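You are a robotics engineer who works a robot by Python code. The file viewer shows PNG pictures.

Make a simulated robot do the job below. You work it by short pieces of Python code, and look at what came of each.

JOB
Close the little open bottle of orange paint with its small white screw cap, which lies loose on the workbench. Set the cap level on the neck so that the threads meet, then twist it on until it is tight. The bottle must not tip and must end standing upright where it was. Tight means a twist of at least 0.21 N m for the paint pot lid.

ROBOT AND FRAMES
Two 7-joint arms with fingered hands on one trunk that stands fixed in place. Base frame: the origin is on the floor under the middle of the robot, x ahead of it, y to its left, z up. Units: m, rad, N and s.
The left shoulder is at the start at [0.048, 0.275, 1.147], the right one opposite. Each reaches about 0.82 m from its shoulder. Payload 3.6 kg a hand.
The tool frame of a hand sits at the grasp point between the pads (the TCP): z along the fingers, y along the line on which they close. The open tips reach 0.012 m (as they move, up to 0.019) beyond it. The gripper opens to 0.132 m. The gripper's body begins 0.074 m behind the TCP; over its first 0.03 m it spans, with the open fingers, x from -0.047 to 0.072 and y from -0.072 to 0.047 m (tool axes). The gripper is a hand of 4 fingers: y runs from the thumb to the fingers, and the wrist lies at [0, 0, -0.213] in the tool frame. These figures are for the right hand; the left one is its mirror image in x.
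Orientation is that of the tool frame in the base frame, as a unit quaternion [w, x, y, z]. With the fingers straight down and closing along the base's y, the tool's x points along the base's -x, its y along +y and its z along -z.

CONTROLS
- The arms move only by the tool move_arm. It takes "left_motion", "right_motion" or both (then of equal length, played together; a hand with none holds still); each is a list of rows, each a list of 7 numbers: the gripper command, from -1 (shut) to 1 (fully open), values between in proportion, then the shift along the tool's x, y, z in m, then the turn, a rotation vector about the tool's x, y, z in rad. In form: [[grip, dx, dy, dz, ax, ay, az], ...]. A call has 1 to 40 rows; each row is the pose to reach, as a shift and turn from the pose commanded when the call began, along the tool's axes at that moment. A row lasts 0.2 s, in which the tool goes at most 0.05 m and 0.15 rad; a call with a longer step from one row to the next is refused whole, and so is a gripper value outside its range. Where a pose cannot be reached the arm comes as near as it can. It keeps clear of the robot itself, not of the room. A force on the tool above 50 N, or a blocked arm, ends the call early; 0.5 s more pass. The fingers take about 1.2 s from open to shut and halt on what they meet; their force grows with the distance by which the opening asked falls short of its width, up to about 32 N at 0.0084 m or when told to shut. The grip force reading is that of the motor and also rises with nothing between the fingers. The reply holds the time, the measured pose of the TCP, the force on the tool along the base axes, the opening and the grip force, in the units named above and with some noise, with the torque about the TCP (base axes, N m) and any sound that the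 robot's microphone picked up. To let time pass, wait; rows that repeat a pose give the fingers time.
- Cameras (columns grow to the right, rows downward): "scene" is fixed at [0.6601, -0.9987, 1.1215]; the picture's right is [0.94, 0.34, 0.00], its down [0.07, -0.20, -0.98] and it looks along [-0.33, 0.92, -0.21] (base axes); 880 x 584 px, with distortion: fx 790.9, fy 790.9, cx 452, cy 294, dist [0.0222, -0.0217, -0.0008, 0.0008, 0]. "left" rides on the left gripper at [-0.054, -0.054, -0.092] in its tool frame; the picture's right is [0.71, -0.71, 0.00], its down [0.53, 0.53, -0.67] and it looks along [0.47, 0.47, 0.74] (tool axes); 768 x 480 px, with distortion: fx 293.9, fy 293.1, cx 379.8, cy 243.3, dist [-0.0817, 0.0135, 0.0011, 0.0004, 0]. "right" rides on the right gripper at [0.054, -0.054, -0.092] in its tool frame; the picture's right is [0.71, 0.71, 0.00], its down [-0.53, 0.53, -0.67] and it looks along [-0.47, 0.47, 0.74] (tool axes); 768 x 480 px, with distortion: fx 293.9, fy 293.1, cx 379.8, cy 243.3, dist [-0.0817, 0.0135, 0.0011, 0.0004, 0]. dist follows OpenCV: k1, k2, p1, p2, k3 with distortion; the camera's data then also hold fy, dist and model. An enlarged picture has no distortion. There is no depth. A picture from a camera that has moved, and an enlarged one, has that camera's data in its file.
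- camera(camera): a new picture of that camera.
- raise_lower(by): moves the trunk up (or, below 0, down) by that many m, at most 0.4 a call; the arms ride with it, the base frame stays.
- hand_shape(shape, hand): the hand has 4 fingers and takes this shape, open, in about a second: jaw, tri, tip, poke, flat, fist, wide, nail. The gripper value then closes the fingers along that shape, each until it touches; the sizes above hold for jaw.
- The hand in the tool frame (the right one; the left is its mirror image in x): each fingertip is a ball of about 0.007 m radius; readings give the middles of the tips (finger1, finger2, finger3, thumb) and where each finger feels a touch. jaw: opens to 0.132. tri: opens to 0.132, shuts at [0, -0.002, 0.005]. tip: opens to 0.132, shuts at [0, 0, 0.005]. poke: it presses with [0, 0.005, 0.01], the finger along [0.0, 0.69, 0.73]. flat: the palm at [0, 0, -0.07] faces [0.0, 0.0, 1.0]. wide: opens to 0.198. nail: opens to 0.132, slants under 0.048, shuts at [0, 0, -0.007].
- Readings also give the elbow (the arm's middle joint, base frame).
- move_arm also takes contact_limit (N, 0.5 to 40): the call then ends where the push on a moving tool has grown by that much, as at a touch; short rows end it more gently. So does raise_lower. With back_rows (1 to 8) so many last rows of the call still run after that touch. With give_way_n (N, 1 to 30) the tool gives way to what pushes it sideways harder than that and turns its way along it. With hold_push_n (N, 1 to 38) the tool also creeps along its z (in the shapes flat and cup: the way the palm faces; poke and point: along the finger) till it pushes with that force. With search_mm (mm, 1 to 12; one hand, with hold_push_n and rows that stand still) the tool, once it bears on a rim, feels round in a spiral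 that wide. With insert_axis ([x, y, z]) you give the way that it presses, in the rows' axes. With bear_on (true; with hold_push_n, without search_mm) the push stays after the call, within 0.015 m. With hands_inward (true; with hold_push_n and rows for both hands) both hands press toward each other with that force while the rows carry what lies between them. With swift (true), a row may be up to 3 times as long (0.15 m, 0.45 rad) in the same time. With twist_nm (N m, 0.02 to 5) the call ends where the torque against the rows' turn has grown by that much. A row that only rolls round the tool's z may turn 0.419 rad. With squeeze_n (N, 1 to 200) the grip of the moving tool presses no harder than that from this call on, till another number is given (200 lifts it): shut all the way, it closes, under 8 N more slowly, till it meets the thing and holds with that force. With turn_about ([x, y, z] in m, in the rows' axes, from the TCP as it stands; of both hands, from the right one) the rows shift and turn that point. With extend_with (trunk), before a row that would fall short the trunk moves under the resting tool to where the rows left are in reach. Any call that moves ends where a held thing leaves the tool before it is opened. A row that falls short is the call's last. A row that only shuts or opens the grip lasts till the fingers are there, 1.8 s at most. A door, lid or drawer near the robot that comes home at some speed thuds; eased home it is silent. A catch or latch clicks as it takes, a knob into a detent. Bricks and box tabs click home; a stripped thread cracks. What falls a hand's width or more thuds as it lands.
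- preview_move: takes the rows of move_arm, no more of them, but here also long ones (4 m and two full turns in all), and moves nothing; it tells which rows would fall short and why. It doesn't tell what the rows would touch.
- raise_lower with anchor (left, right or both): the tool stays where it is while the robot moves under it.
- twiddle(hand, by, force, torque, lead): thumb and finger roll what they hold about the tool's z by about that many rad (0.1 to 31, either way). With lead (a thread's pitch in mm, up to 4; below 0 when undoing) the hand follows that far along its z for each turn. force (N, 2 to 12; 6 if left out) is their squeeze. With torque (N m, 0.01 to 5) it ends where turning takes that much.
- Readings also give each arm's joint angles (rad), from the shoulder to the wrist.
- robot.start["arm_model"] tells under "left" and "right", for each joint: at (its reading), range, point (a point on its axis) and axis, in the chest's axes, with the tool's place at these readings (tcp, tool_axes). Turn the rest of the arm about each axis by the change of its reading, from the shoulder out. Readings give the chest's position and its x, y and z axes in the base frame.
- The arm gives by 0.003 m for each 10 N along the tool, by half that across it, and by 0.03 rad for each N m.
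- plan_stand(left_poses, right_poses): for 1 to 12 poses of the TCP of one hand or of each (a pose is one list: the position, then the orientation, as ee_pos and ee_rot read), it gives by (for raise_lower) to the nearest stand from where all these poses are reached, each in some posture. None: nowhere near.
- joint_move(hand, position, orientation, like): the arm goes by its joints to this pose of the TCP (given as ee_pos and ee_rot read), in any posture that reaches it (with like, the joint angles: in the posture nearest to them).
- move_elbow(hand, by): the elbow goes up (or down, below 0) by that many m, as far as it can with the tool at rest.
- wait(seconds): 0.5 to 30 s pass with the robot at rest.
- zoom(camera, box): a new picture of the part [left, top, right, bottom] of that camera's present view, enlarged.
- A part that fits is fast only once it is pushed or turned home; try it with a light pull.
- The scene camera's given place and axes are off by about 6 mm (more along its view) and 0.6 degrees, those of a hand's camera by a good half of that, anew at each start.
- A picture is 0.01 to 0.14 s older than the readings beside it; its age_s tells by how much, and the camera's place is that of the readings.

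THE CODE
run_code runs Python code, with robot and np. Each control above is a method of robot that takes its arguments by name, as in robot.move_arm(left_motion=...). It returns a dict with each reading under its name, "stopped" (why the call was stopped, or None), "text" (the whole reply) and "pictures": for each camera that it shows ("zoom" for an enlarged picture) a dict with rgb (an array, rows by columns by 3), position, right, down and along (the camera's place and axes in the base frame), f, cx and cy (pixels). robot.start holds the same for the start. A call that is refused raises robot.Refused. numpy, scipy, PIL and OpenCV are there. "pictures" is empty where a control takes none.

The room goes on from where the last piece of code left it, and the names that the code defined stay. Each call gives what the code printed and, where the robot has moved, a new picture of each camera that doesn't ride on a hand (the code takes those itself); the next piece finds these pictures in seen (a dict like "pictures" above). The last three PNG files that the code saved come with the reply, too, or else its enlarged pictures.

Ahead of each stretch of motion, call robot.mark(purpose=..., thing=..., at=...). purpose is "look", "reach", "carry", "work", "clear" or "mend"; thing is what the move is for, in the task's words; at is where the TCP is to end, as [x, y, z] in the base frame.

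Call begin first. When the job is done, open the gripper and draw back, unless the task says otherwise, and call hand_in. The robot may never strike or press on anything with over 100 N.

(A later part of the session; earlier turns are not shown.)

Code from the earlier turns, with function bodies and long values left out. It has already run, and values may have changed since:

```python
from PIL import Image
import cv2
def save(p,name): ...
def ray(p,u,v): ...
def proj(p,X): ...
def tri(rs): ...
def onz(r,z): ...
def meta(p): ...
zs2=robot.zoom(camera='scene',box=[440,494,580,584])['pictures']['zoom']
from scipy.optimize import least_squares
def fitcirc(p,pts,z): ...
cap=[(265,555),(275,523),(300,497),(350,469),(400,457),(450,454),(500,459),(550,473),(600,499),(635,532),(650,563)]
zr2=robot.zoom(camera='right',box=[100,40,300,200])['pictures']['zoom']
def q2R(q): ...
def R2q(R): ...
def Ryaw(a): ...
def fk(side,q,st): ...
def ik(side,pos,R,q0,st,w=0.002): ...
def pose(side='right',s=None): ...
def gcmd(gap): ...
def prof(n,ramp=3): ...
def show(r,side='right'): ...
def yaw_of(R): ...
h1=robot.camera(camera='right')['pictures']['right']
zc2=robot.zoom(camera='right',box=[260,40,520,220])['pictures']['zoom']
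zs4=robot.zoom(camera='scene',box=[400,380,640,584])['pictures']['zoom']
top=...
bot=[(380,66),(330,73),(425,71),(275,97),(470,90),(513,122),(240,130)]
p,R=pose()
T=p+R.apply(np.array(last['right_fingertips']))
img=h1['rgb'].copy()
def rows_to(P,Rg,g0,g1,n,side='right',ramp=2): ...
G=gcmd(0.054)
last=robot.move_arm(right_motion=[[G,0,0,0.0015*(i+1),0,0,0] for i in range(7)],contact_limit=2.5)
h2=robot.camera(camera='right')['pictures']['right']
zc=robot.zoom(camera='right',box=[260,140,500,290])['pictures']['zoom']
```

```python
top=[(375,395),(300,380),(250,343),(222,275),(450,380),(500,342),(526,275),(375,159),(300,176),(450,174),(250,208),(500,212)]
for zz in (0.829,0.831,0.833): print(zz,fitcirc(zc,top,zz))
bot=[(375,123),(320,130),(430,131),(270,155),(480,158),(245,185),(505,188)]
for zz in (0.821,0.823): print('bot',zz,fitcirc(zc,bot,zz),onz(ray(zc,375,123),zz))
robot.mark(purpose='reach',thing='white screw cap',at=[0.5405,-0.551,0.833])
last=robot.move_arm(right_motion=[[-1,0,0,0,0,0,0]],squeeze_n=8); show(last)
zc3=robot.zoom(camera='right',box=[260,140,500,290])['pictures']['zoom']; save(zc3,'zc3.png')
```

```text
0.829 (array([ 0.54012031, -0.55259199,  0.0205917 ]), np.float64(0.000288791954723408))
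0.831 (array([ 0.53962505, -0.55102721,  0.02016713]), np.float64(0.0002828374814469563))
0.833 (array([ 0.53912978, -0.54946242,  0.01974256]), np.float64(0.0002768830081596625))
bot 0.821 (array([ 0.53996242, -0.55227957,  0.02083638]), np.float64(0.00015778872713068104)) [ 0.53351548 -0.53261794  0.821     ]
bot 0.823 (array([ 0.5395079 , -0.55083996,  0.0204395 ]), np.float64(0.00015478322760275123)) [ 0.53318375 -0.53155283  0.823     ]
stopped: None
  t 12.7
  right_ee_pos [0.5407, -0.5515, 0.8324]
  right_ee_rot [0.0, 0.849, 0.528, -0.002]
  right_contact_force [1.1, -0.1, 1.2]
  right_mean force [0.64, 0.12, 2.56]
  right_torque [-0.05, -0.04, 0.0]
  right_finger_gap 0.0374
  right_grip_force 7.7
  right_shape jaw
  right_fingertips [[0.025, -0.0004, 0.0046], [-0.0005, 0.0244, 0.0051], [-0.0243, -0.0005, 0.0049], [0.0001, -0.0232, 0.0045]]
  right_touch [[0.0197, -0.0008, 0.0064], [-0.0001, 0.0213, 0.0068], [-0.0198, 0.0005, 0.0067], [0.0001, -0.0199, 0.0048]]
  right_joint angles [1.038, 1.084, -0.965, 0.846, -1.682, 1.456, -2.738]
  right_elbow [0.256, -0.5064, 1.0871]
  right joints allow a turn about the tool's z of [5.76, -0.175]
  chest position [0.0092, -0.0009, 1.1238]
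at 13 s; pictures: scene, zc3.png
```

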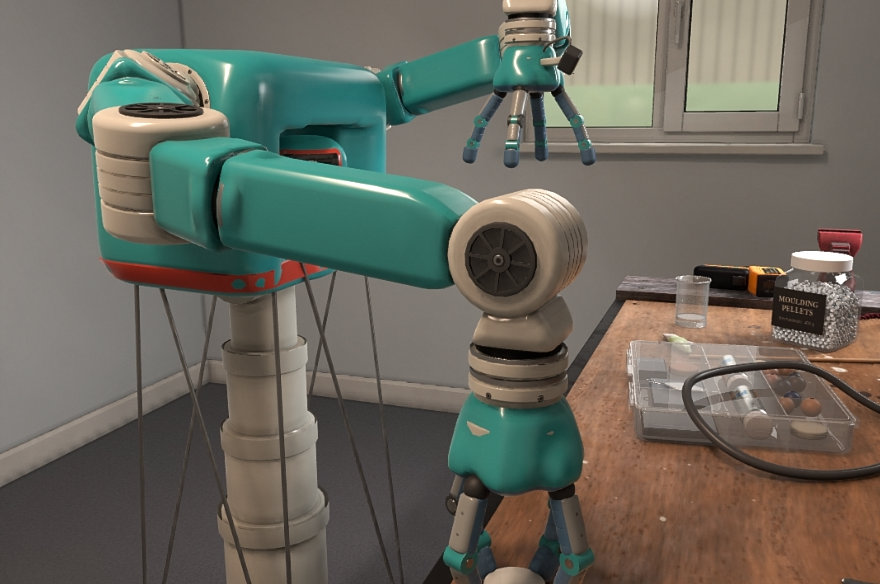

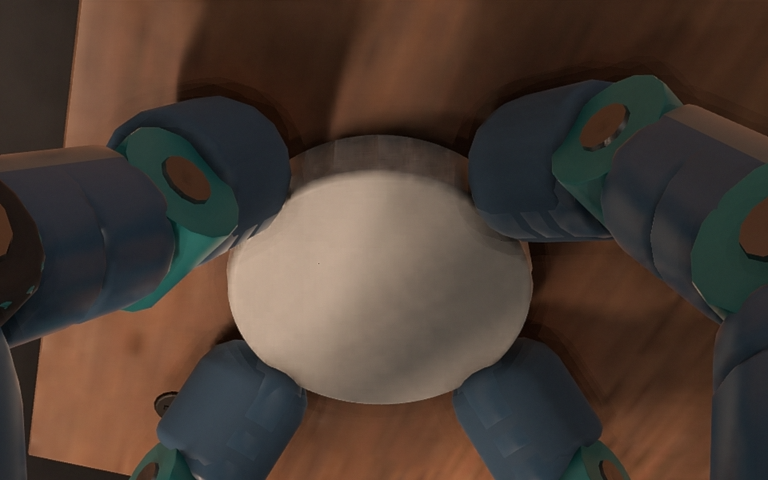

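```python
robot.mark(purpose='carry',thing='white screw cap',at=[0.509,-0.355,0.868])
p0,R0=pose(); goal=np.array([0.509,-0.355,0.884]); Rg=Ryaw(-5.0)
rv=(R0.inv()*Rg).as_rotvec()
c1=p0+np.array([0,0,0.085]); c2=goal+np.array([0.005,-0.04,0.035])
ss=np.linspace(0,1,400)[:,None]; B=(1-ss)**3*p0+3*(1-ss)**2*ss*c1+3*(1-ss)*ss**2*c2+ss**3*goal
al=np.r_[0,np.cumsum(np.linalg.norm(np.diff(B,axis=0),axis=1))]; al/=al[-1]
rows=[]
for s in prof(15,4):
    P=np.array([np.interp(s,al,B[:,k]) for k in range(3)])
    w=np.clip((s-0.08)/0.92,0,1)
    rows.append([-1]+list(R0.inv().apply(P-p0))+list(rv*w))
print(robot.preview_move(right_motion=rows)['text'])
last=robot.move_arm(right_motion=rows); show(last); print(yaw_of(pose()[1]))
zh=robot.zoom(camera='right',box=[260,100,500,290])['pictures']['zoom']; save(zh,'zh.png'); print(meta(zh))
zs5=robot.zoom(camera='scene',box=[465,380,615,480])['pictures']['zoom']; save(zs5,'zs5.png'); print(meta(zs5))
```

```text
every row is in reach
right fingertips at the last pose, as now bent (base frame): [[0.502, -0.331, 0.879], [0.533, -0.348, 0.879], [0.517, -0.379, 0.879], [0.486, -0.362, 0.879]]
stopped: None
  t 16.2
  right_ee_pos [0.5096, -0.354, 0.8826]
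  right_ee_rot [-0.001, 0.601, 0.799, 0.0]
  right_contact_force [-0.7, -0.4, -0.6]
  right_torque [0.02, 0.02, 0.02]
  right_finger_gap 0.0367
  right_grip_force 8.0
  right_shape jaw
  right_fingertips [[0.0237, 0.0, 0.0051], [-0.0002, 0.0238, 0.0051], [-0.0237, -0.0005, 0.0037], [0.0001, -0.0232, 0.0045]]
  right_touch [[0.0201, -0.0005, 0.0069], [0.0007, 0.0203, 0.0047], [-0.0205, 0.0003, 0.0057], [-0.0002, -0.0195, 0.0056]]
  right_joint angles [1.1, 1.101, -0.984, 1.545, -1.682, 1.58, -2.78]
  right_elbow [0.2595, -0.5028, 1.101]
  right joints allow a turn about the tool's z of [5.934, -0.175]
  chest position [0.0092, -0.001, 1.1238]
(np.float64(1.2898037370313622), array([-0.00159863,  0.00120248, -0.999998  ]))
{'position': array([ 0.4423, -0.318 ,  0.9767]), 'right': array([ 4.841e-01,  8.751e-01, -6.000e-04]), 'down': array([ 0.6521, -0.3603,  0.667 ]), 'along': array([ 0.5834, -0.3232, -0.7451]), 'f': 718.2, 'cx': 383.7, 'cy': 363.7, 'age_s': 0.046}
{'position': array([ 0.6601, -0.9987,  1.1215]), 'right': array([0.9409, 0.3388, 0.    ]), 'down': array([ 0.0715, -0.1986, -0.9775]), 'along': array([-0.3312,  0.9197, -0.2111]), 'f': 4592.7, 'cx': -70.4, 'cy': -499.2, 'age_s': 0.046}
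at 16 s; pictures: scene, zh.png, zs5.png
```

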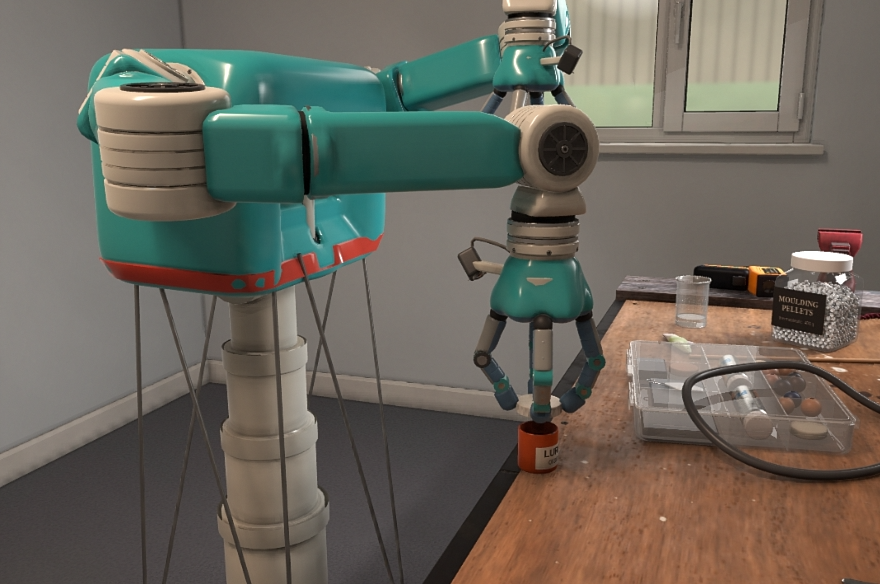

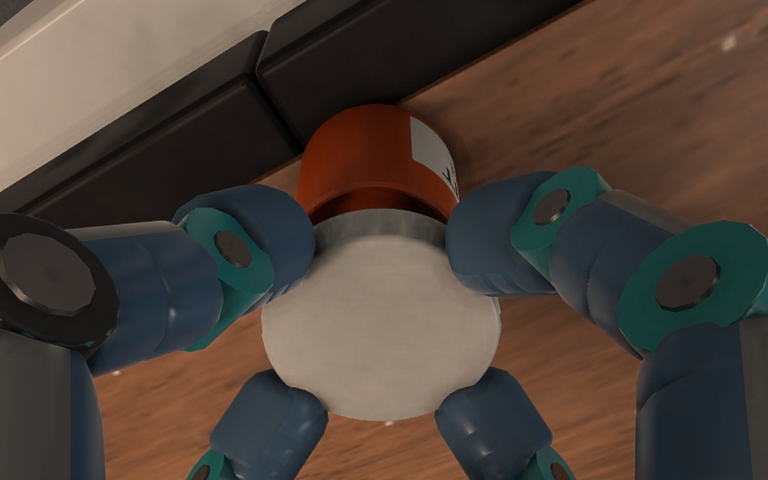

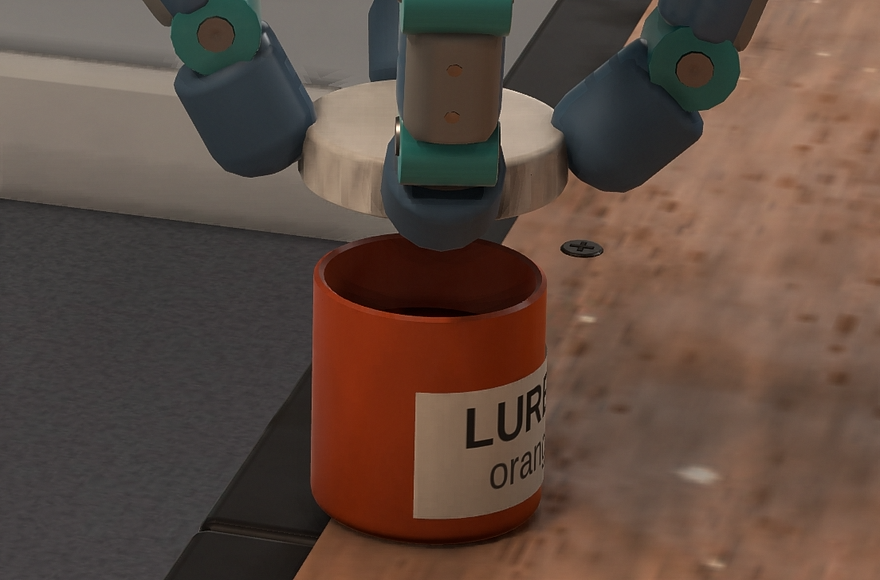

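```python
zh2=robot.zoom(camera='right',box=[316,130,444,210])['pictures']['zoom']; save(zh2,'zh2.png'); print(meta(zh2))
def circ(c,r,z,n=120):
    a=np.linspace(0,2*np.pi,n); return np.stack([c[0]+r*np.cos(a),c[1]+r*np.sin(a),np.full(n,z)],1)
def overlay(p,cs,name):
    img=p['rgb'].copy()
    for C,col in cs:
        for u in proj(p,C): cv2.circle(img,(int(round(u[0])),int(round(u[1]))),0,col,1)
    Image.fromarray(img).save(name)
capH=[(380,419),(330,411),(290,385),(262,320),(435,411),(475,383),(500,320),(380,236),(340,244),(420,243)]
capHb=[(380,209),(340,215),(420,214),(315,226),(445,225)]
capSb=[(299,167),(310,190),(340,206),(380,217),(500,219),(540,207),(560,192),(568,176)]
capSt=[(395,82),(350,86),(320,98),(505,89),(540,100)]
for zz in (0.870,0.872,0.874): print('capbot',zz,fitcirc(zh,capHb,zz)[0],fitcirc(zs5,capSb,zz)[0])
for zz in (0.878,0.880,0.882): print('captop',zz,fitcirc(zh,capH,zz)[0],fitcirc(zs5,capSt,zz)[0])
rimS=[(314,272),(325,252),(360,239),(390,235),(500,245),(535,262),(547,282),(530,304),(490,317),(440,321),(390,317),(340,301)]
rimH=[(378,180),(340,187),(310,208),(415,187),(445,207)]
for zz in (0.857,0.859,0.861): print('rim',zz,fitcirc(zh,rimH,zz)[0],fitcirc(zs5,rimS,zz)[0])
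cs=[(circ((0.509,-0.355),0.0177,0.859),(0,255,0)),(circ((0.509,-0.355),0.0177,0.825),(0,255,0)),(circ((0.5096,-0.354),0.0204,0.8726),(255,255,0)),(circ((0.5096,-0.354),0.020,0.8806),(255,0,255))]
overlay(zh2,cs,'o1.png'); overlay(zs5,cs,'o2.png'); overlay(zh,cs,'o3.png')
```

```text
{'position': array([ 0.4423, -0.318 ,  0.9767]), 'right': array([ 4.841e-01,  8.751e-01, -6.000e-04]), 'down': array([ 0.6521, -0.3603,  0.667 ]), 'along': array([ 0.5834, -0.3232, -0.7451]), 'f': 1716.2, 'cx': 382.8, 'cy': 675.2, 'age_s': 0.046}
capbot 0.87 [ 0.51340584 -0.35790406  0.02077691] [ 0.50554791 -0.34040265  0.02060077]
capbot 0.872 [ 0.51207303 -0.35715609  0.02038746] [ 0.50677695 -0.34563762  0.02043695]
capbot 0.874 [ 0.51074021 -0.35640812  0.01999802] [ 0.50800599 -0.35087259  0.02027313]
captop 0.878 [ 0.51405366 -0.3582356   0.02100465] [ 0.50612732 -0.34115929  0.02151792]
captop 0.88 [ 0.51259968 -0.35742029  0.02057902] [ 0.50739198 -0.34656003  0.02134119]
captop 0.882 [ 0.51114571 -0.35660498  0.0201534 ] [ 0.50865664 -0.35196078  0.02116445]
rim 0.857 [ 0.51105912 -0.35735198  0.01697339] [ 0.50770429 -0.34955035  0.01785166]
rim 0.859 [ 0.50991026 -0.35669447  0.01668979] [ 0.50885662 -0.35445885  0.01771668]
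rim 0.861 [ 0.5087614  -0.35603696  0.01640619] [ 0.51000895 -0.35936735  0.01758169]
at 16 s; pictures: o1.png, o2.png, o3.png
```

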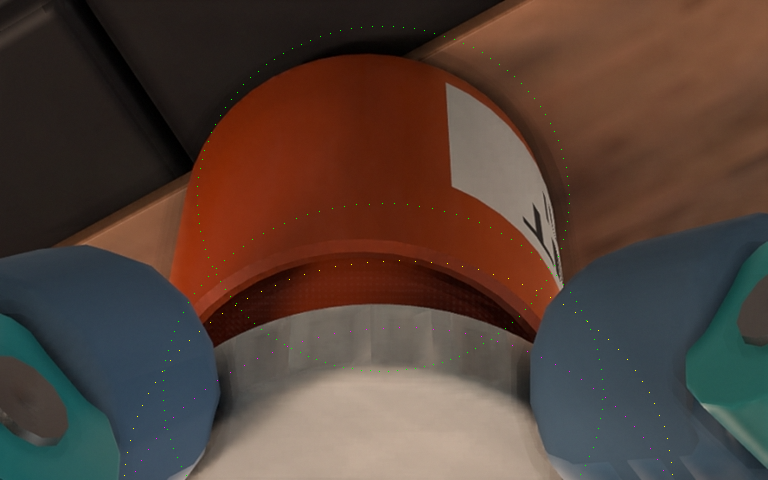

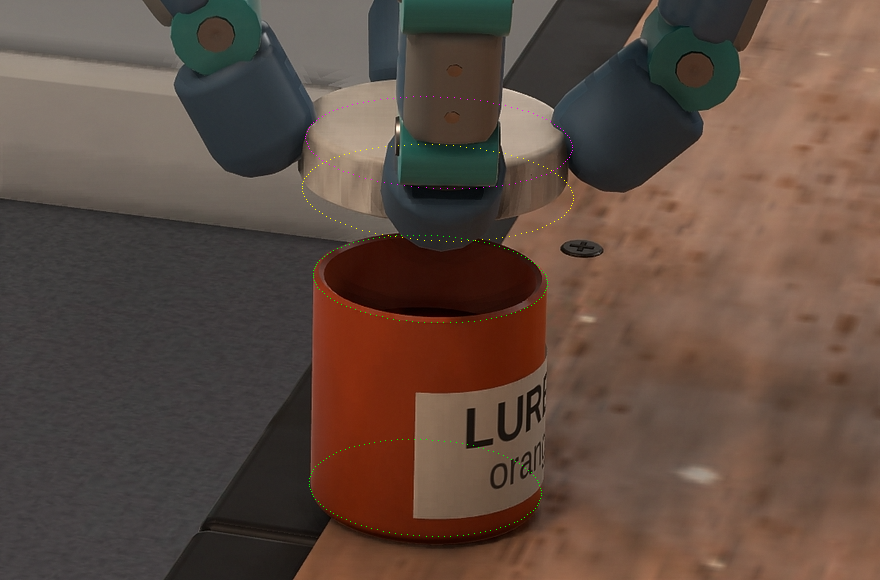

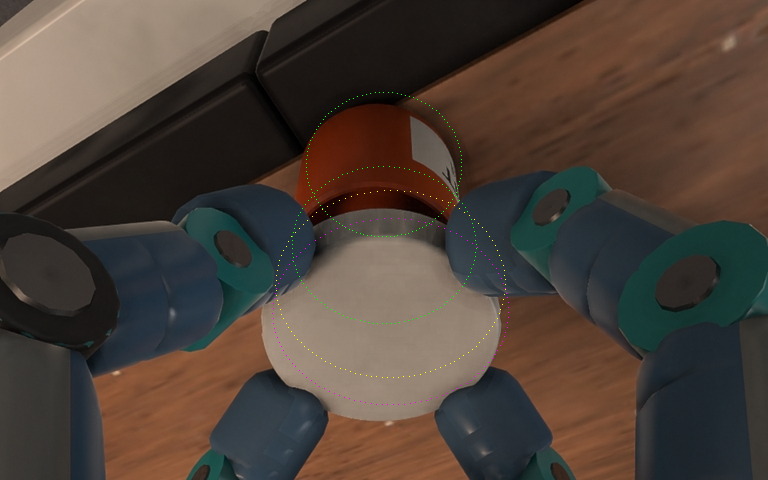

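```python
robot.mark(purpose='carry',thing='white screw cap',at=[0.5098,-0.3547,0.864])
p0,R0=pose()
d=R0.inv().apply([0.0002,-0.0007,-0.0135])
last=robot.move_arm(right_motion=[[-1]+list(d*s)+[0,0,0] for s in prof(4,1)]); show(last); print(yaw_of(pose()[1]))
zh=robot.zoom(camera='right',box=[300,140,460,290])['pictures']['zoom']; save(zh,'zh.png'); print(meta(zh))
zs5=robot.zoom(camera='scene',box=[465,380,615,480])['pictures']['zoom']; save(zs5,'zs5.png'); print(meta(zs5))
```

```text
stopped: None
  t 17.4
  right_ee_pos [0.5095, -0.3554, 0.8706]
  right_ee_rot [-0.001, 0.601, 0.799, 0.0]
  right_contact_force [0.4, 0.5, -0.7]
  right_torque [0.01, -0.02, 0.02]
  right_finger_gap 0.0365
  right_grip_force 7.8
  right_shape jaw
  right_fingertips [[0.0237, 0.0, 0.0051], [-0.0002, 0.0238, 0.0051], [-0.0237, -0.0005, 0.0037], [0.0001, -0.0232, 0.0045]]
  right_touch [[0.0207, -0.0004, 0.0068], [0.0002, 0.0212, 0.0047], [-0.0195, 0.0001, 0.0051], [0.0007, -0.0197, 0.005]]
  right_joint angles [1.08, 1.093, -0.993, 1.541, -1.698, 1.555, -2.782]
  right_elbow [0.2628, -0.5076, 1.0956]
  right joints allow a turn about the tool's z of [5.934, -0.175]
  chest position [0.0092, -0.001, 1.1238]
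(np.float64(1.2898037370313622), array([-0.00159863,  0.00120248, -0.999998  ]))
{'position': array([ 0.4418, -0.3172,  0.9636]), 'right': array([0.4834, 0.8754, 0.    ]), 'down': array([ 0.6537, -0.361 ,  0.6651]), 'along': array([ 0.5822, -0.3215, -0.7467]), 'f': 924.6, 'cx': 383.3, 'cy': 331.5, 'age_s': 0.026}
{'position': array([ 0.6601, -0.9987,  1.1215]), 'right': array([0.9409, 0.3388, 0.    ]), 'down': array([ 0.0715, -0.1986, -0.9775]), 'along': array([-0.3312,  0.9197, -0.2111]), 'f': 4592.7, 'cx': -70.4, 'cy': -499.2, 'age_s': 0.027}
at 17 s; pictures: scene, zh.png, zs5.png
```

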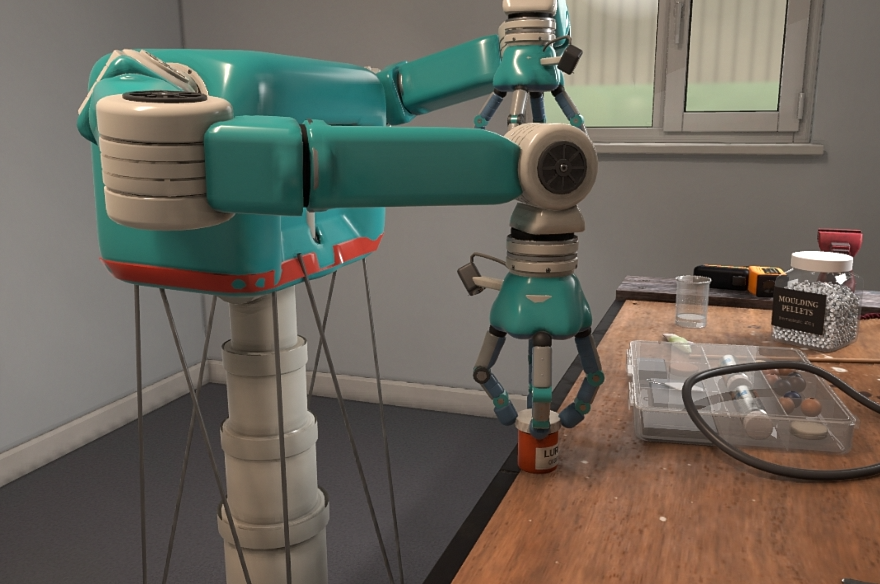

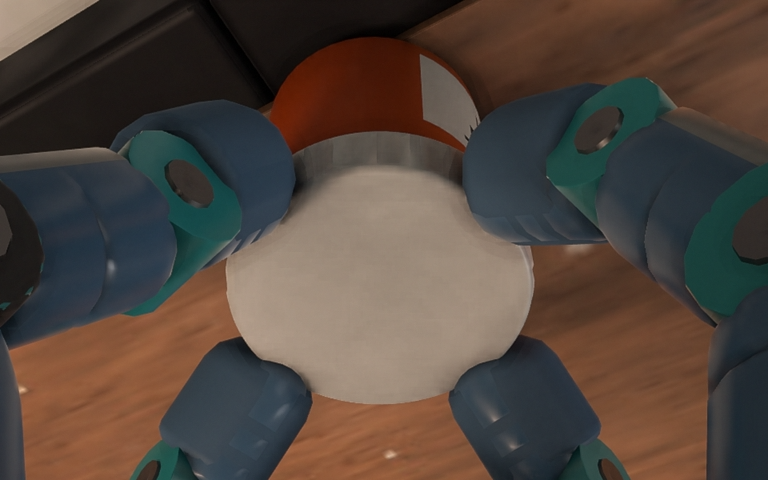

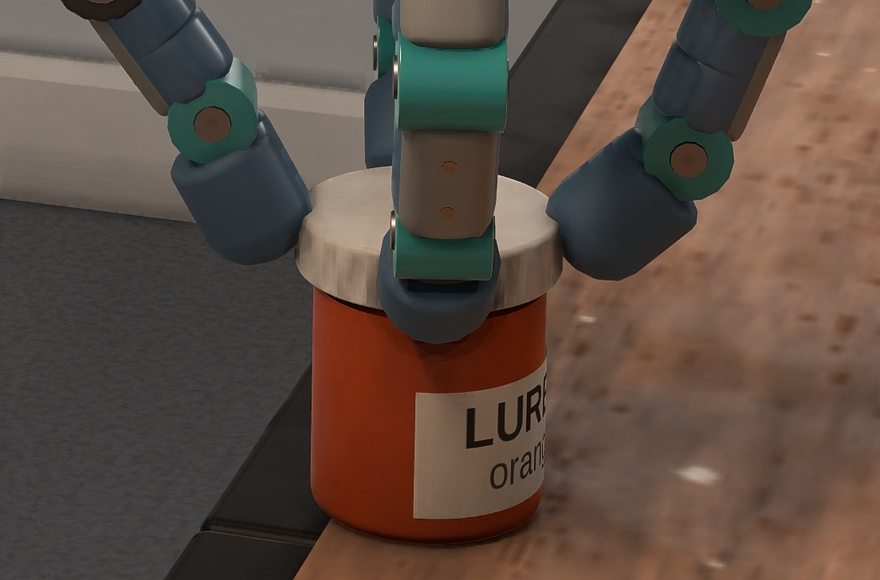

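```python
last=robot.move_arm(right_motion=[[-1,0,0,0.0012*(i+1),0,0,0] for i in range(10)],contact_limit=3); show(last); print(yaw_of(pose()[1]))
zh=robot.zoom(camera='right',box=[300,140,460,290])['pictures']['zoom']; save(zh,'zh.png')
zs6=robot.zoom(camera='scene',box=[465,380,615,480])['pictures']['zoom']; save(zs6,'zs6.png')
```

```text
stopped: stopped in row 5 (right hand): the force on the tool changed by as much as was asked; the commanded pose now lies on the row's line, as far along as the tool got
  t 18.9
  right_ee_pos [0.5092, -0.3558, 0.8683]
  right_ee_rot [-0.001, 0.601, 0.799, 0.0]
  right_contact_force [0.1, -0.7, 1.6]
  right_torque [-0.02, -0.04, -0.01]
  right_finger_gap 0.0365
  right_grip_force 8.6
  right_shape jaw
  right_fingertips [[0.0237, 0.0, 0.0051], [-0.0002, 0.0238, 0.0051], [-0.0237, -0.0005, 0.0037], [0.0001, -0.0232, 0.0045]]
  right_touch [[0.0198, 0.0004, 0.0055], [-0.0007, 0.0204, 0.0047], [-0.0196, 0.0011, 0.0053], [-0.0006, -0.0194, 0.0049]]
  right_joint angles [1.079, 1.089, -0.995, 1.534, -1.7, 1.552, -2.784]
  right_elbow [0.2628, -0.5076, 1.0956]
  right joints allow a turn about the tool's z of [5.934, -0.175]
  chest position [0.009, -0.0008, 1.1238]
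(np.float64(1.2898037370313622), array([-0.00159863,  0.00120248, -0.999998  ]))
at 19 s; pictures: scene, zh.png, zs6.png
```

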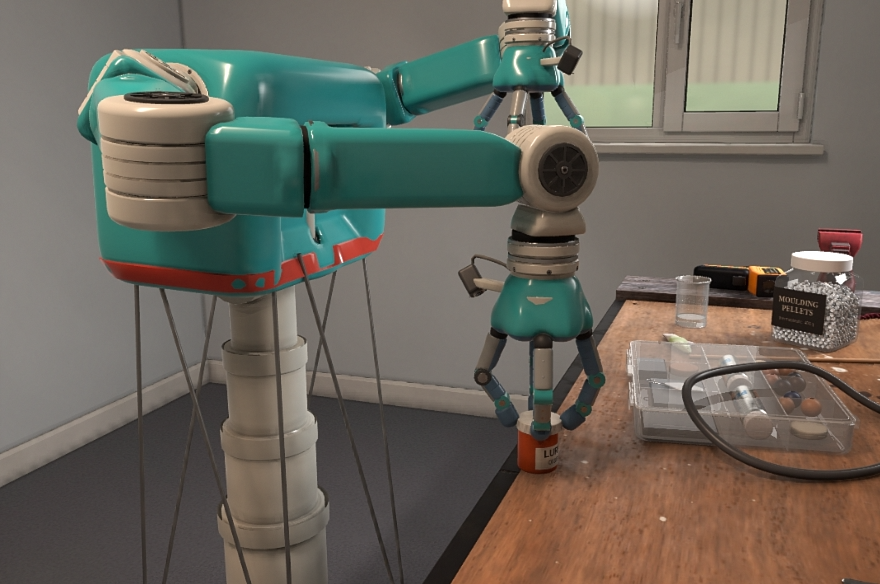

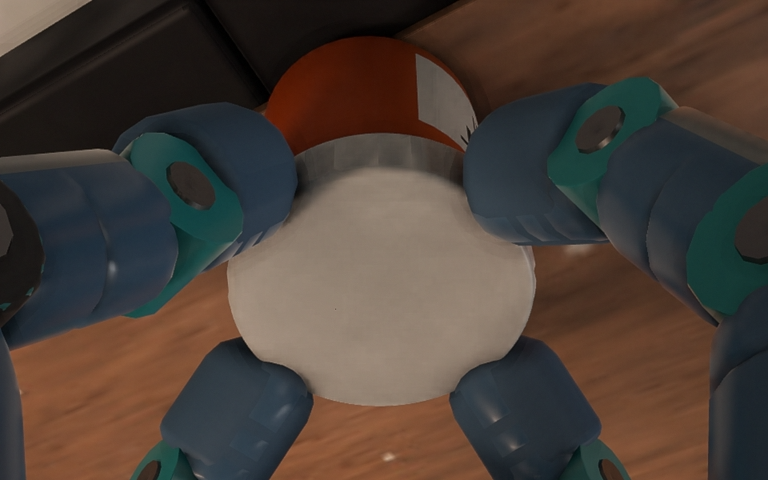

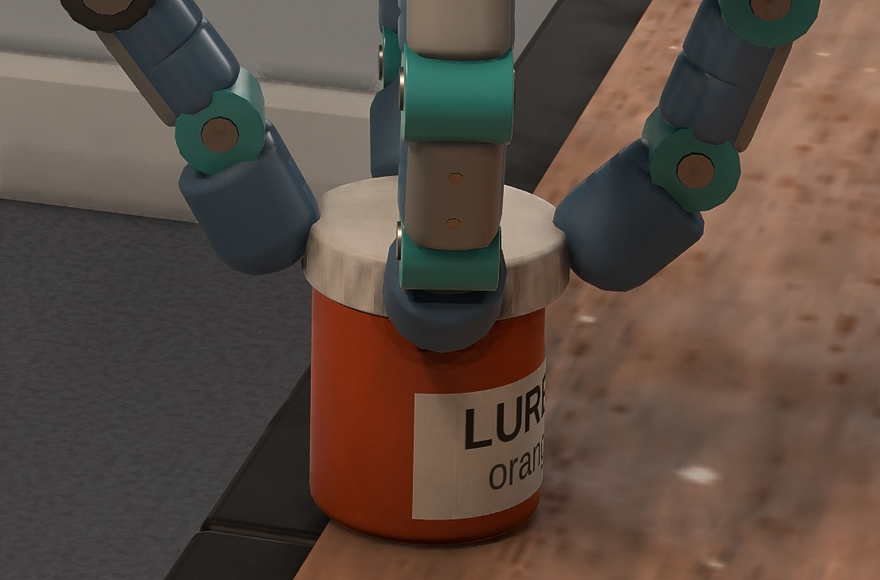

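```python
robot.mark(purpose='carry',thing='white screw cap',at=[0.5085,-0.356,0.864])
p0,R0=pose()
rows=[[-1]+list(R0.inv().apply(d))+[0,0,0] for d in ([-0.0003,-0.0001,0.001],[-0.0011,-0.0005,0.001])]
last=robot.move_arm(right_motion=rows); show(last); print(yaw_of(pose()[1]))
zh=robot.zoom(camera='right',box=[300,140,460,290])['pictures']['zoom']; save(zh,'zh.png')
zs6=robot.zoom(camera='scene',box=[465,380,615,480])['pictures']['zoom']; save(zs6,'zs6.png')
```

```text
stopped: None
  t 19.8
  right_ee_pos [0.5084, -0.3567, 0.8684]
  right_ee_rot [-0.001, 0.602, 0.799, 0.0]
  right_contact_force [0.8, -0.3, 1.0]
  right_torque [-0.01, 0.02, 0.03]
  right_finger_gap 0.0365
  right_grip_force 8.5
  right_shape jaw
  right_fingertips [[0.0237, 0.0, 0.0051], [-0.0002, 0.0238, 0.0051], [-0.0237, -0.0005, 0.0037], [0.0001, -0.0232, 0.0045]]
  right_touch [[0.0206, -0.0003, 0.006], [-0.0001, 0.0201, 0.0046], [-0.0201, 0.0003, 0.0052], [0.0007, -0.0195, 0.0052]]
  right_joint angles [1.077, 1.094, -0.995, 1.539, -1.7, 1.552, -2.784]
  right_elbow [0.2618, -0.5066, 1.0937]
  right joints allow a turn about the tool's z of [5.934, -0.175]
  chest position [0.0092, -0.0009, 1.1238]
(np.float64(1.2914014116494719), array([-0.00159671,  0.00120303, -0.999998  ]))
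at 20 s; pictures: scene, zh.png, zs6.png
```

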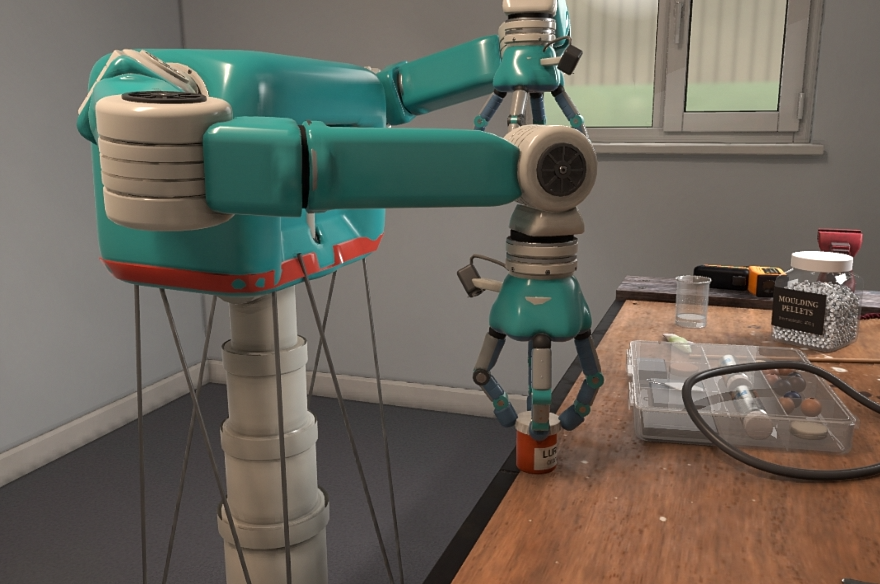

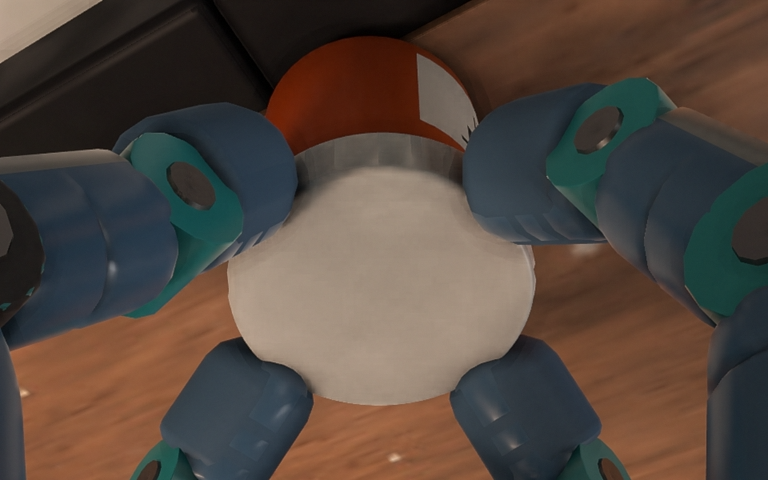

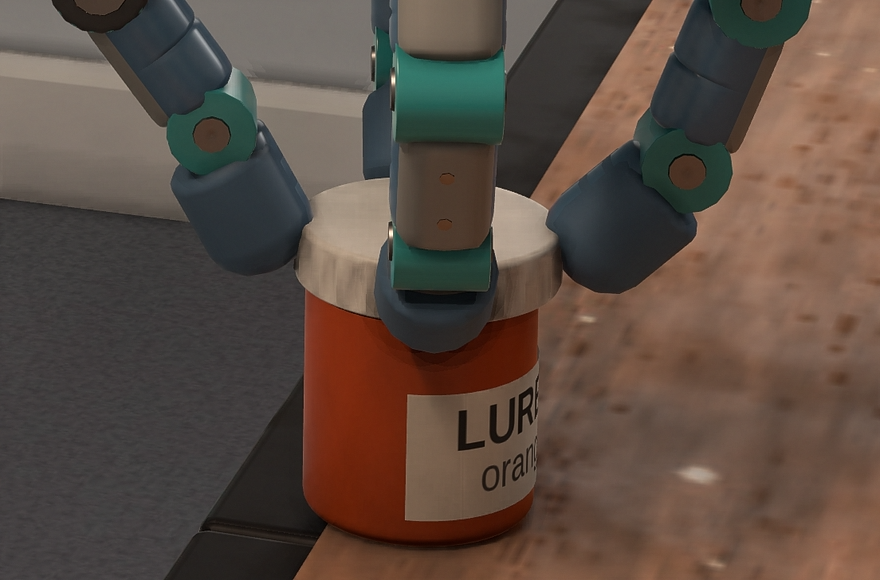

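```python
def orange(img):
    a=img.astype(float); return (a[...,0]>1.9*a[...,1]+4)&(a[...,0]>3.0*a[...,2])&(a[...,0]>35)
def meas(verbose=True):
    zh=robot.zoom(camera='right',box=[316,140,444,220])['pictures']['zoom']
    zs=robot.zoom(camera='scene',box=[490,405,590,480])['pictures']['zoom']
    return zh,zs
zh,zs=meas(); save(zh,'zh.png'); save(zs,'zs.png'); print(meta(zh)); print(meta(zs))
m=orange(zh['rgb']); Image.fromarray((m*255).astype(np.uint8)).save('m.png')
```

```text
{'position': array([ 0.4419, -0.3193,  0.9606]), 'right': array([ 0.4839,  0.8751, -0.0014]), 'down': array([ 0.6516, -0.3593,  0.6682]), 'along': array([ 0.5842, -0.3242, -0.744 ]), 'f': 1724.0, 'cx': 383.1, 'cy': 617.1, 'age_s': 0.02}
{'position': array([ 0.6601, -0.9987,  1.1215]), 'right': array([0.9409, 0.3388, 0.    ]), 'down': array([ 0.0715, -0.1986, -0.9775]), 'along': array([-0.3312,  0.9197, -0.2111]), 'f': 6118.6, 'cx': -239.9, 'cy': -857.8, 'age_s': 0.02}
at 20 s; pictures: zh.png, zs.png, m.png
```

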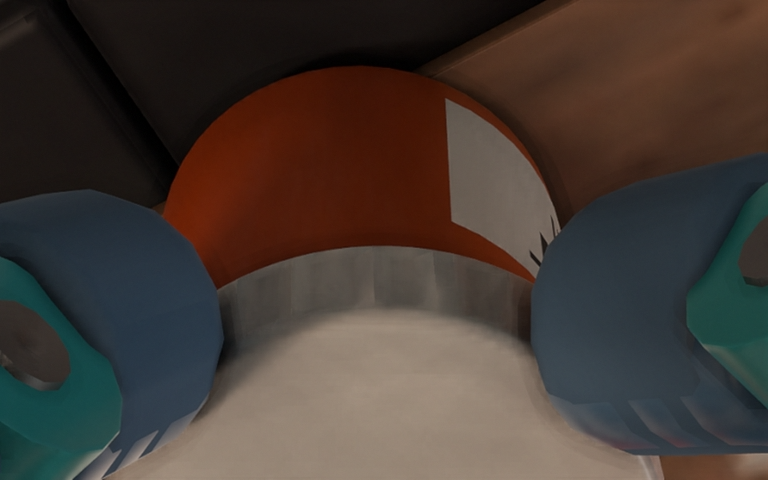

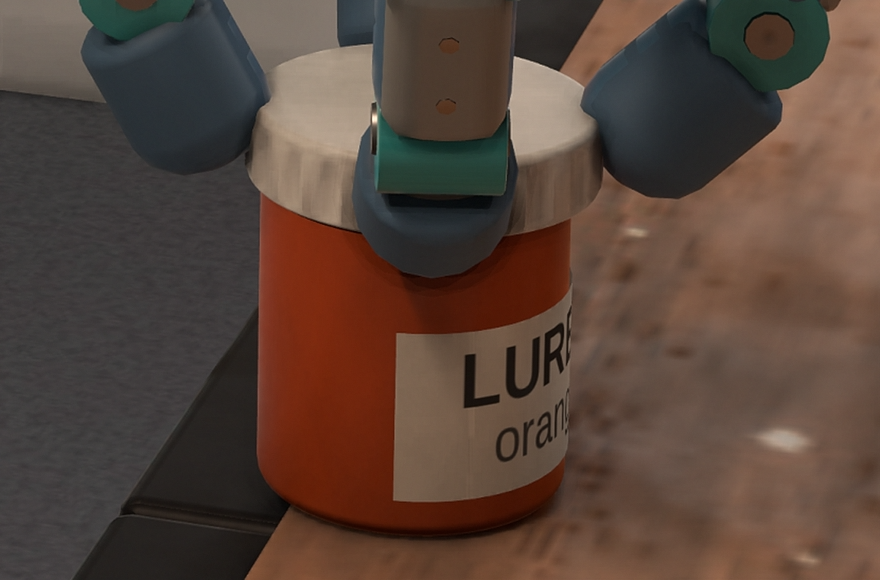

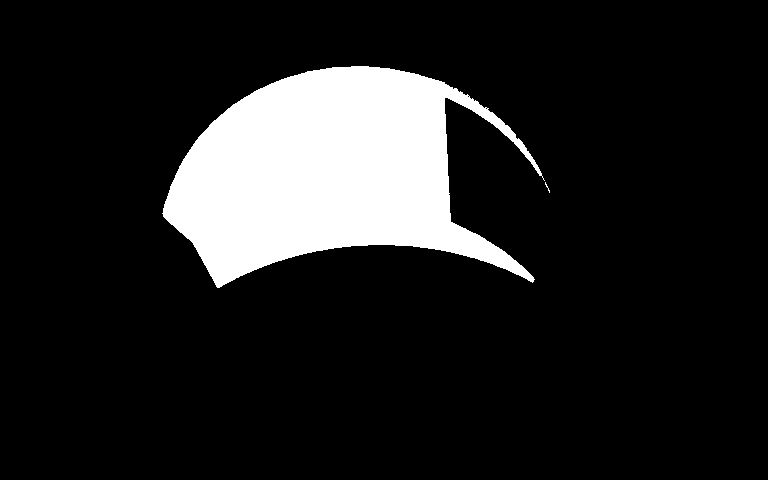

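```python
def offs(zh,zs,ztcp):
    m=orange(zh['rgb'])
    us=[u for u in range(200,540,6) if m[:,u].any()]
    tp=[(u,np.where(m[:,u])[0].min()) for u in us]
    bt=[(u,np.where(m[:,u])[0].max()) for u in range(235,525,6)]
    def fitr(pts,z,r):
        P=np.array([onz(ray(zh,*q),z) for q in pts])[:,:2]
        f=lambda a: np.linalg.norm(P-a,axis=1)-r
        s=least_squares(f,[0.509,-0.356]); return s.x,np.abs(s.fun).max()
    b,e1=fitr(tp,0.8265,0.0174); c,e2=fitr(bt,ztcp-0.0075,0.0203)
    lat=np.array(zh['right'][:2])
    print('hand: bottle',b,e1,'cap',c,e2,'lateral cap-bottle',(c-b)@lat)
    return (c-b)@lat,lat
a,lat=offs(zh,zs,0.8684)
# scene: cap edges 247..603 at row 170, bottle edges 260..570 at row 230
def latS(u,v):
    o,d=ray(zs,u,v); t=(-0.356-o[1])/d[1]; return (o+t*d)[0]
bS=((latS(247,163)+latS(603,178))-(latS(260,215)+latS(570,230)))/2*0.974
print(bS, np.linalg.solve([lat,[0.974,0.228]],[a,bS]))
```

```text
hand: bottle [ 0.50875055 -0.35888128] 9.495192300773905e-05 cap [ 0.50935359 -0.3569327 ] 8.423268320313995e-05 lateral cap-bottle 0.001997010079521736
0.0009398707086138751 [0.00049482 0.00200842]
at 20 s; pictures: none, as the robot has not moved
```

```python
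def fitr(p,pts,z,r):
    P=np.array([onz(ray(p,*q),z) for q in pts])[:,:2]
    f=lambda a: np.linalg.norm(P-a,axis=1)-r
    s=least_squares(f,[0.509,-0.356]); return s.x,np.abs(s.fun).max()
m=orange(zh2['rgb'])
tp=[(u,np.where(m[:,u])[0].min()) for u in range(215,520,6) if m[:,u].any()]
lat2=np.array(zh2['right'][:2])
b,e=fitr(zh2,tp,0.8265,0.0174); print('bottom',b,e,b@lat2)
g=cv2.GaussianBlur(zh2['rgb'][...,0].astype(float),(0,0),1.2)
inner=[];capb=[]
gb=cv2.GaussianBlur(zh2['rgb'][...,2].astype(float),(0,0),1.2)
for u in range(230,525,8):
    v0=int(252+ (u-376)**2/370.); seg=np.diff(g[v0-10:v0+12,u]); inner.append((u,v0-10+np.argmin(seg)+0.5))
    v1=int(304+(u-378)**2/600.); seg=np.diff(gb[v1-8:v1+10,u]); capb.append((u,v1-8+np.argmax(seg)+0.5))
b2,e=fitr(zh2,inner,0.859,0.0162); print('rim',b2,e,b2@lat2, fitcirc(zh2,inner,0.859))
c2,e=fitr(zh2,capb,0.875,0.0203); print('cap',c2,e,c2@lat2, fitcirc(zh2,capb,0.875))
print(np.array(zh2['position'][:2])@lat2)
```

```text
bottom [ 0.50960194 -0.35721394] 0.00010371781366071836 -0.06589961918858862
rim [ 0.51057273 -0.35751646] 0.0004417543445574823 -0.06569440104873472 (array([ 0.50991931, -0.35710349,  0.01549356]), np.float64(0.00042056940775135956))
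cap [ 0.51044373 -0.35621047] 7.307223068687974e-05 -0.06461397614405624 (array([ 0.50996656, -0.35595329,  0.01978029]), np.float64(3.7129182230602464e-05))
-0.06416437
at 20 s; pictures: none, as the robot has not moved
```

```python
robot.mark(purpose='mend',thing='white screw cap',at=[0.508,-0.3585,0.869])
p0,R0=pose()
rows=[[-1]+list(R0.inv().apply(d))+[0,0,0] for d in ([0,0,0.003],[-0.0002,-0.0006,0.0035],[-0.0006,-0.0018,0.003],[-0.0006,-0.0018,0.0012])]
last=robot.move_arm(right_motion=rows); show(last); print(yaw_of(pose()[1]))
zh,zs=meas(); save(zh,'zh.png'); save(zs,'zs.png')
a,lat=offs(zh,zs,pose()[0][2])
```

```text
stopped: None
  t 21.1
  right_ee_pos [0.5074, -0.3581, 0.8697]
  right_ee_rot [-0.001, 0.601, 0.799, 0.0]
  right_contact_force [-0.5, 0.2, -0.1]
  right_torque [-0.04, -0.01, 0.03]
  right_finger_gap 0.0361
  right_grip_force 7.9
  right_shape jaw
  right_fingertips [[0.0237, 0.0, 0.0051], [-0.0002, 0.0238, 0.0051], [-0.0237, -0.0005, 0.0037], [0.0001, -0.0232, 0.0045]]
  right_touch [[0.0204, -0.0001, 0.0051], [-0.0003, 0.0193, 0.005], [-0.0195, -0.0001, 0.0051], [-0.0005, -0.0188, 0.0056]]
  right_joint angles [1.075, 1.101, -0.991, 1.545, -1.695, 1.553, -2.786]
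  right_elbow [0.2607, -0.5059, 1.0947]
  right joints allow a turn about the tool's z of [5.934, -0.175]
  chest position [0.0092, -0.0009, 1.1238]
(np.float64(1.2898037370313622), array([-0.00159863,  0.00120248, -0.999998  ]))
hand: bottle [ 0.50866398 -0.35772646] 8.302652136844141e-05 cap [ 0.50837821 -0.35806005] 8.584308255825748e-05 lateral cap-bottle -0.0004302253918982983
at 21 s; pictures: scene, zh.png, zs.png
```

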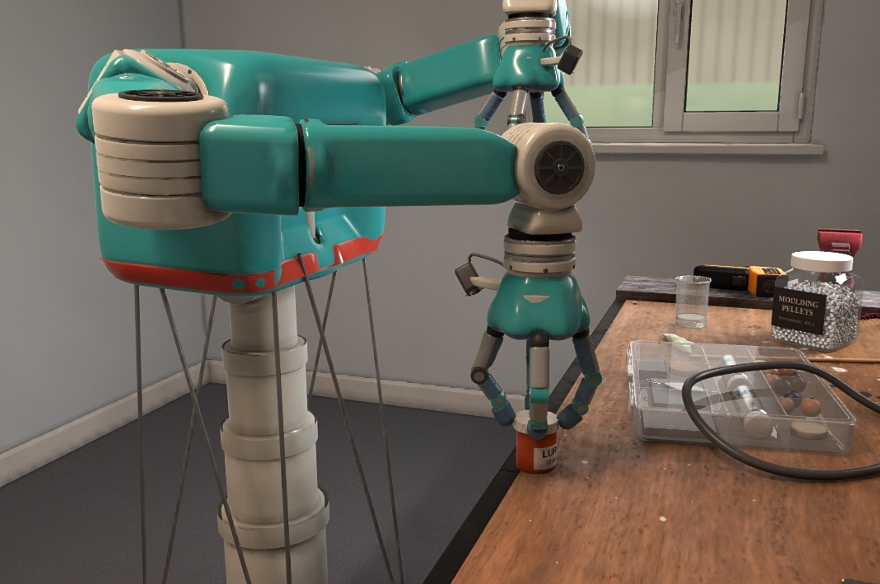

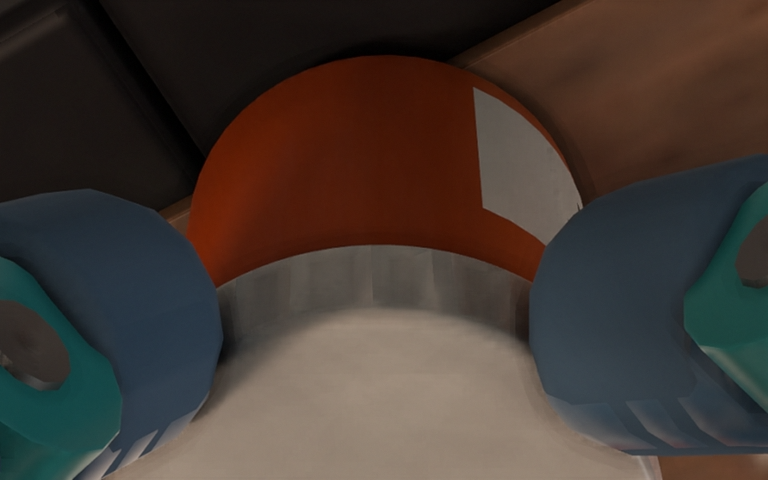

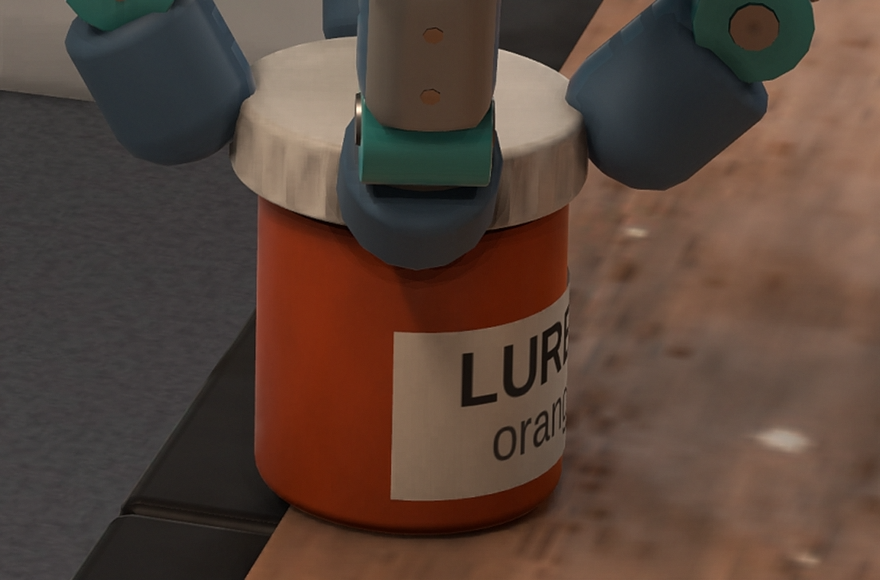

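```python
robot.mark(purpose='carry',thing='white screw cap',at=[0.508,-0.358,0.864])
last=robot.move_arm(right_motion=[[-1,0,0,0.001*(i+1),0,0,0] for i in range(10)],contact_limit=3); show(last); print(yaw_of(pose()[1]))
zh,zs=meas(); save(zh,'zh.png'); save(zs,'zs.png')
a,lat=offs(zh,zs,pose()[0][2])
```

```text
stopped: stopped in row 8 (right hand): the force on the tool changed by as much as was asked; the commanded pose now lies on the row's line, as far along as the tool got
  t 23.2
  right_ee_pos [0.5091, -0.3581, 0.8649]
  right_ee_rot [-0.001, 0.601, 0.799, 0.0]
  right_contact_force [0.6, 0.2, 1.1]
  right_torque [0.06, -0.01, -0.02]
  right_finger_gap 0.0362
  right_grip_force 8.1
  right_shape jaw
  right_fingertips [[0.0232, -0.0001, 0.0052], [-0.0002, 0.0238, 0.0051], [-0.0237, -0.0005, 0.0037], [0.0001, -0.0232, 0.0045]]
  right_touch [[0.0201, -0.0003, 0.0056], [-0.0002, 0.0194, 0.0049], [-0.0194, -0.0003, 0.005], [0.0005, -0.0187, 0.0052]]
  right_joint angles [1.068, 1.098, -0.995, 1.543, -1.702, 1.543, -2.787]
  right_elbow [0.2577, -0.5038, 1.0926]
  right joints allow a turn about the tool's z of [5.934, -0.175]
  chest position [0.0091, -0.0009, 1.1238]
(np.float64(1.2898037370313622), array([-0.00159863,  0.00120248, -0.999998  ]))
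hand: bottle [ 0.50734011 -0.358458  ] 0.00011222160648161061 cap [ 0.50776737 -0.35857586] 6.610305091972468e-05 lateral cap-bottle 0.00010315297522927515
at 23 s; pictures: scene, zh.png, zs.png
```

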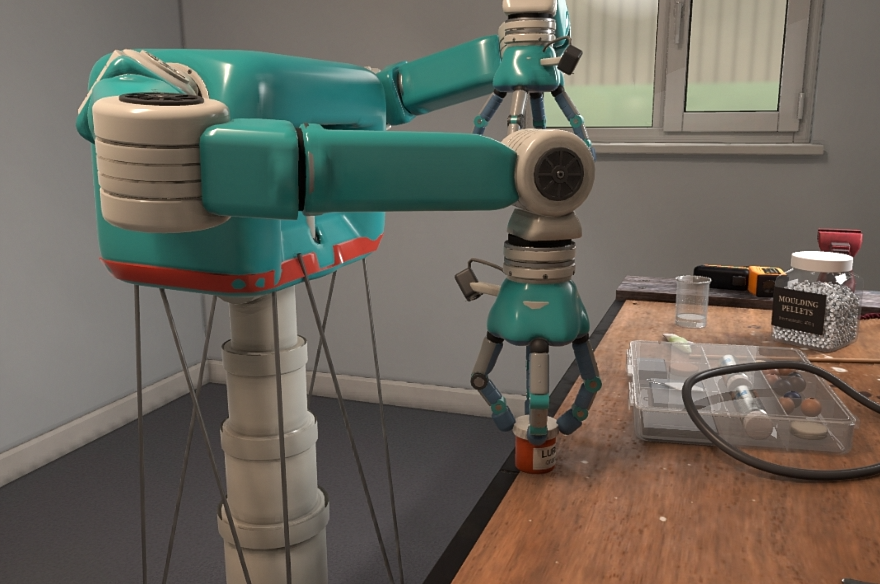

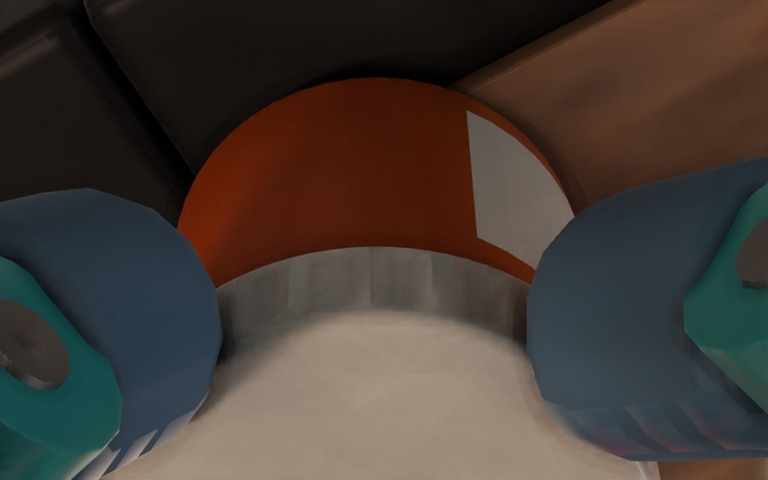

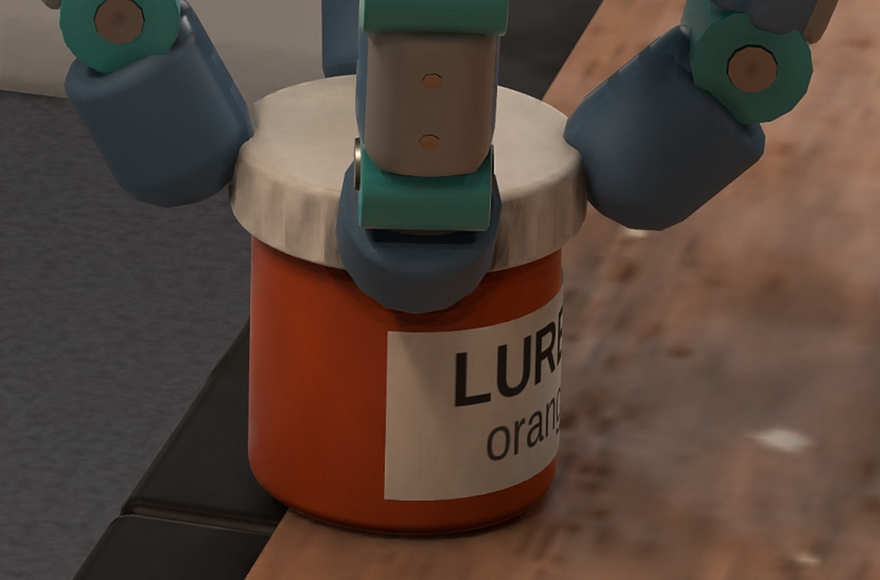

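```python
robot.mark(purpose='work',thing='white screw cap',at=[0.508,-0.358,0.862])
rows=[[-1,0,0,0,0,0,a] for a in (0,0,0,0.1,0.3,0.55,0.8,1.05,1.3,1.48,1.57)]
last=robot.move_arm(right_motion=rows,squeeze_n=28,hold_push_n=12,twist_nm=0.2,bear_on=True); show(last); print(yaw_of(pose()[1])); print(last['text'].split('chest axes')[1])
zs=robot.zoom(camera='scene',box=[490,405,590,480]); print(zs.keys()); zs=zs['pictures']['zoom']; save(zs,'zs.png')
```

```text
stopped: None
  t 25.9
  right_ee_pos [0.509, -0.3578, 0.8632]
  right_ee_rot [0.0, 0.989, 0.145, 0.001]
  right_contact_force [1.6, -0.1, 10.4]
  right_still pressing with 12
  right_torque [-0.08, 0.07, 0.03]
  right_finger_gap 0.037
  right_grip_force 28.0
  right_shape jaw
  right_fingertips [[0.0224, -0.0008, 0.0041], [0.0006, 0.0234, 0.0047], [-0.022, 0.0, 0.0043], [0.0011, -0.0229, 0.0041]]
  right_touch [[0.0196, 0.0, 0.0033], [-0.0002, 0.0201, 0.0042], [-0.0215, 0.0009, 0.0098], [0.0003, -0.019, 0.0032]]
  right_joint angles [1.031, 1.073, -0.934, 1.536, -1.74, 1.574, -1.234]
  right_elbow [0.2558, -0.5023, 1.0821]
  right joints allow a turn about the tool's z of [4.363, -1.745]
  chest position [0.0086, -0.0005, 1.1238]
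(np.float64(2.8504411878317146), array([ 1.97968867e-03,  2.90247581e-04, -9.99997998e-01]))
: [[0.9993, 0.0, -0.0379], [0.0, 1.0, -0.0004], [0.0379, 0.0004, 0.9993]]
dict_keys(['stopped', 'text', '7.74 times; it has an f, cx and cy of its own', 'pictures'])
at 26 s; pictures: scene, zs.png
```

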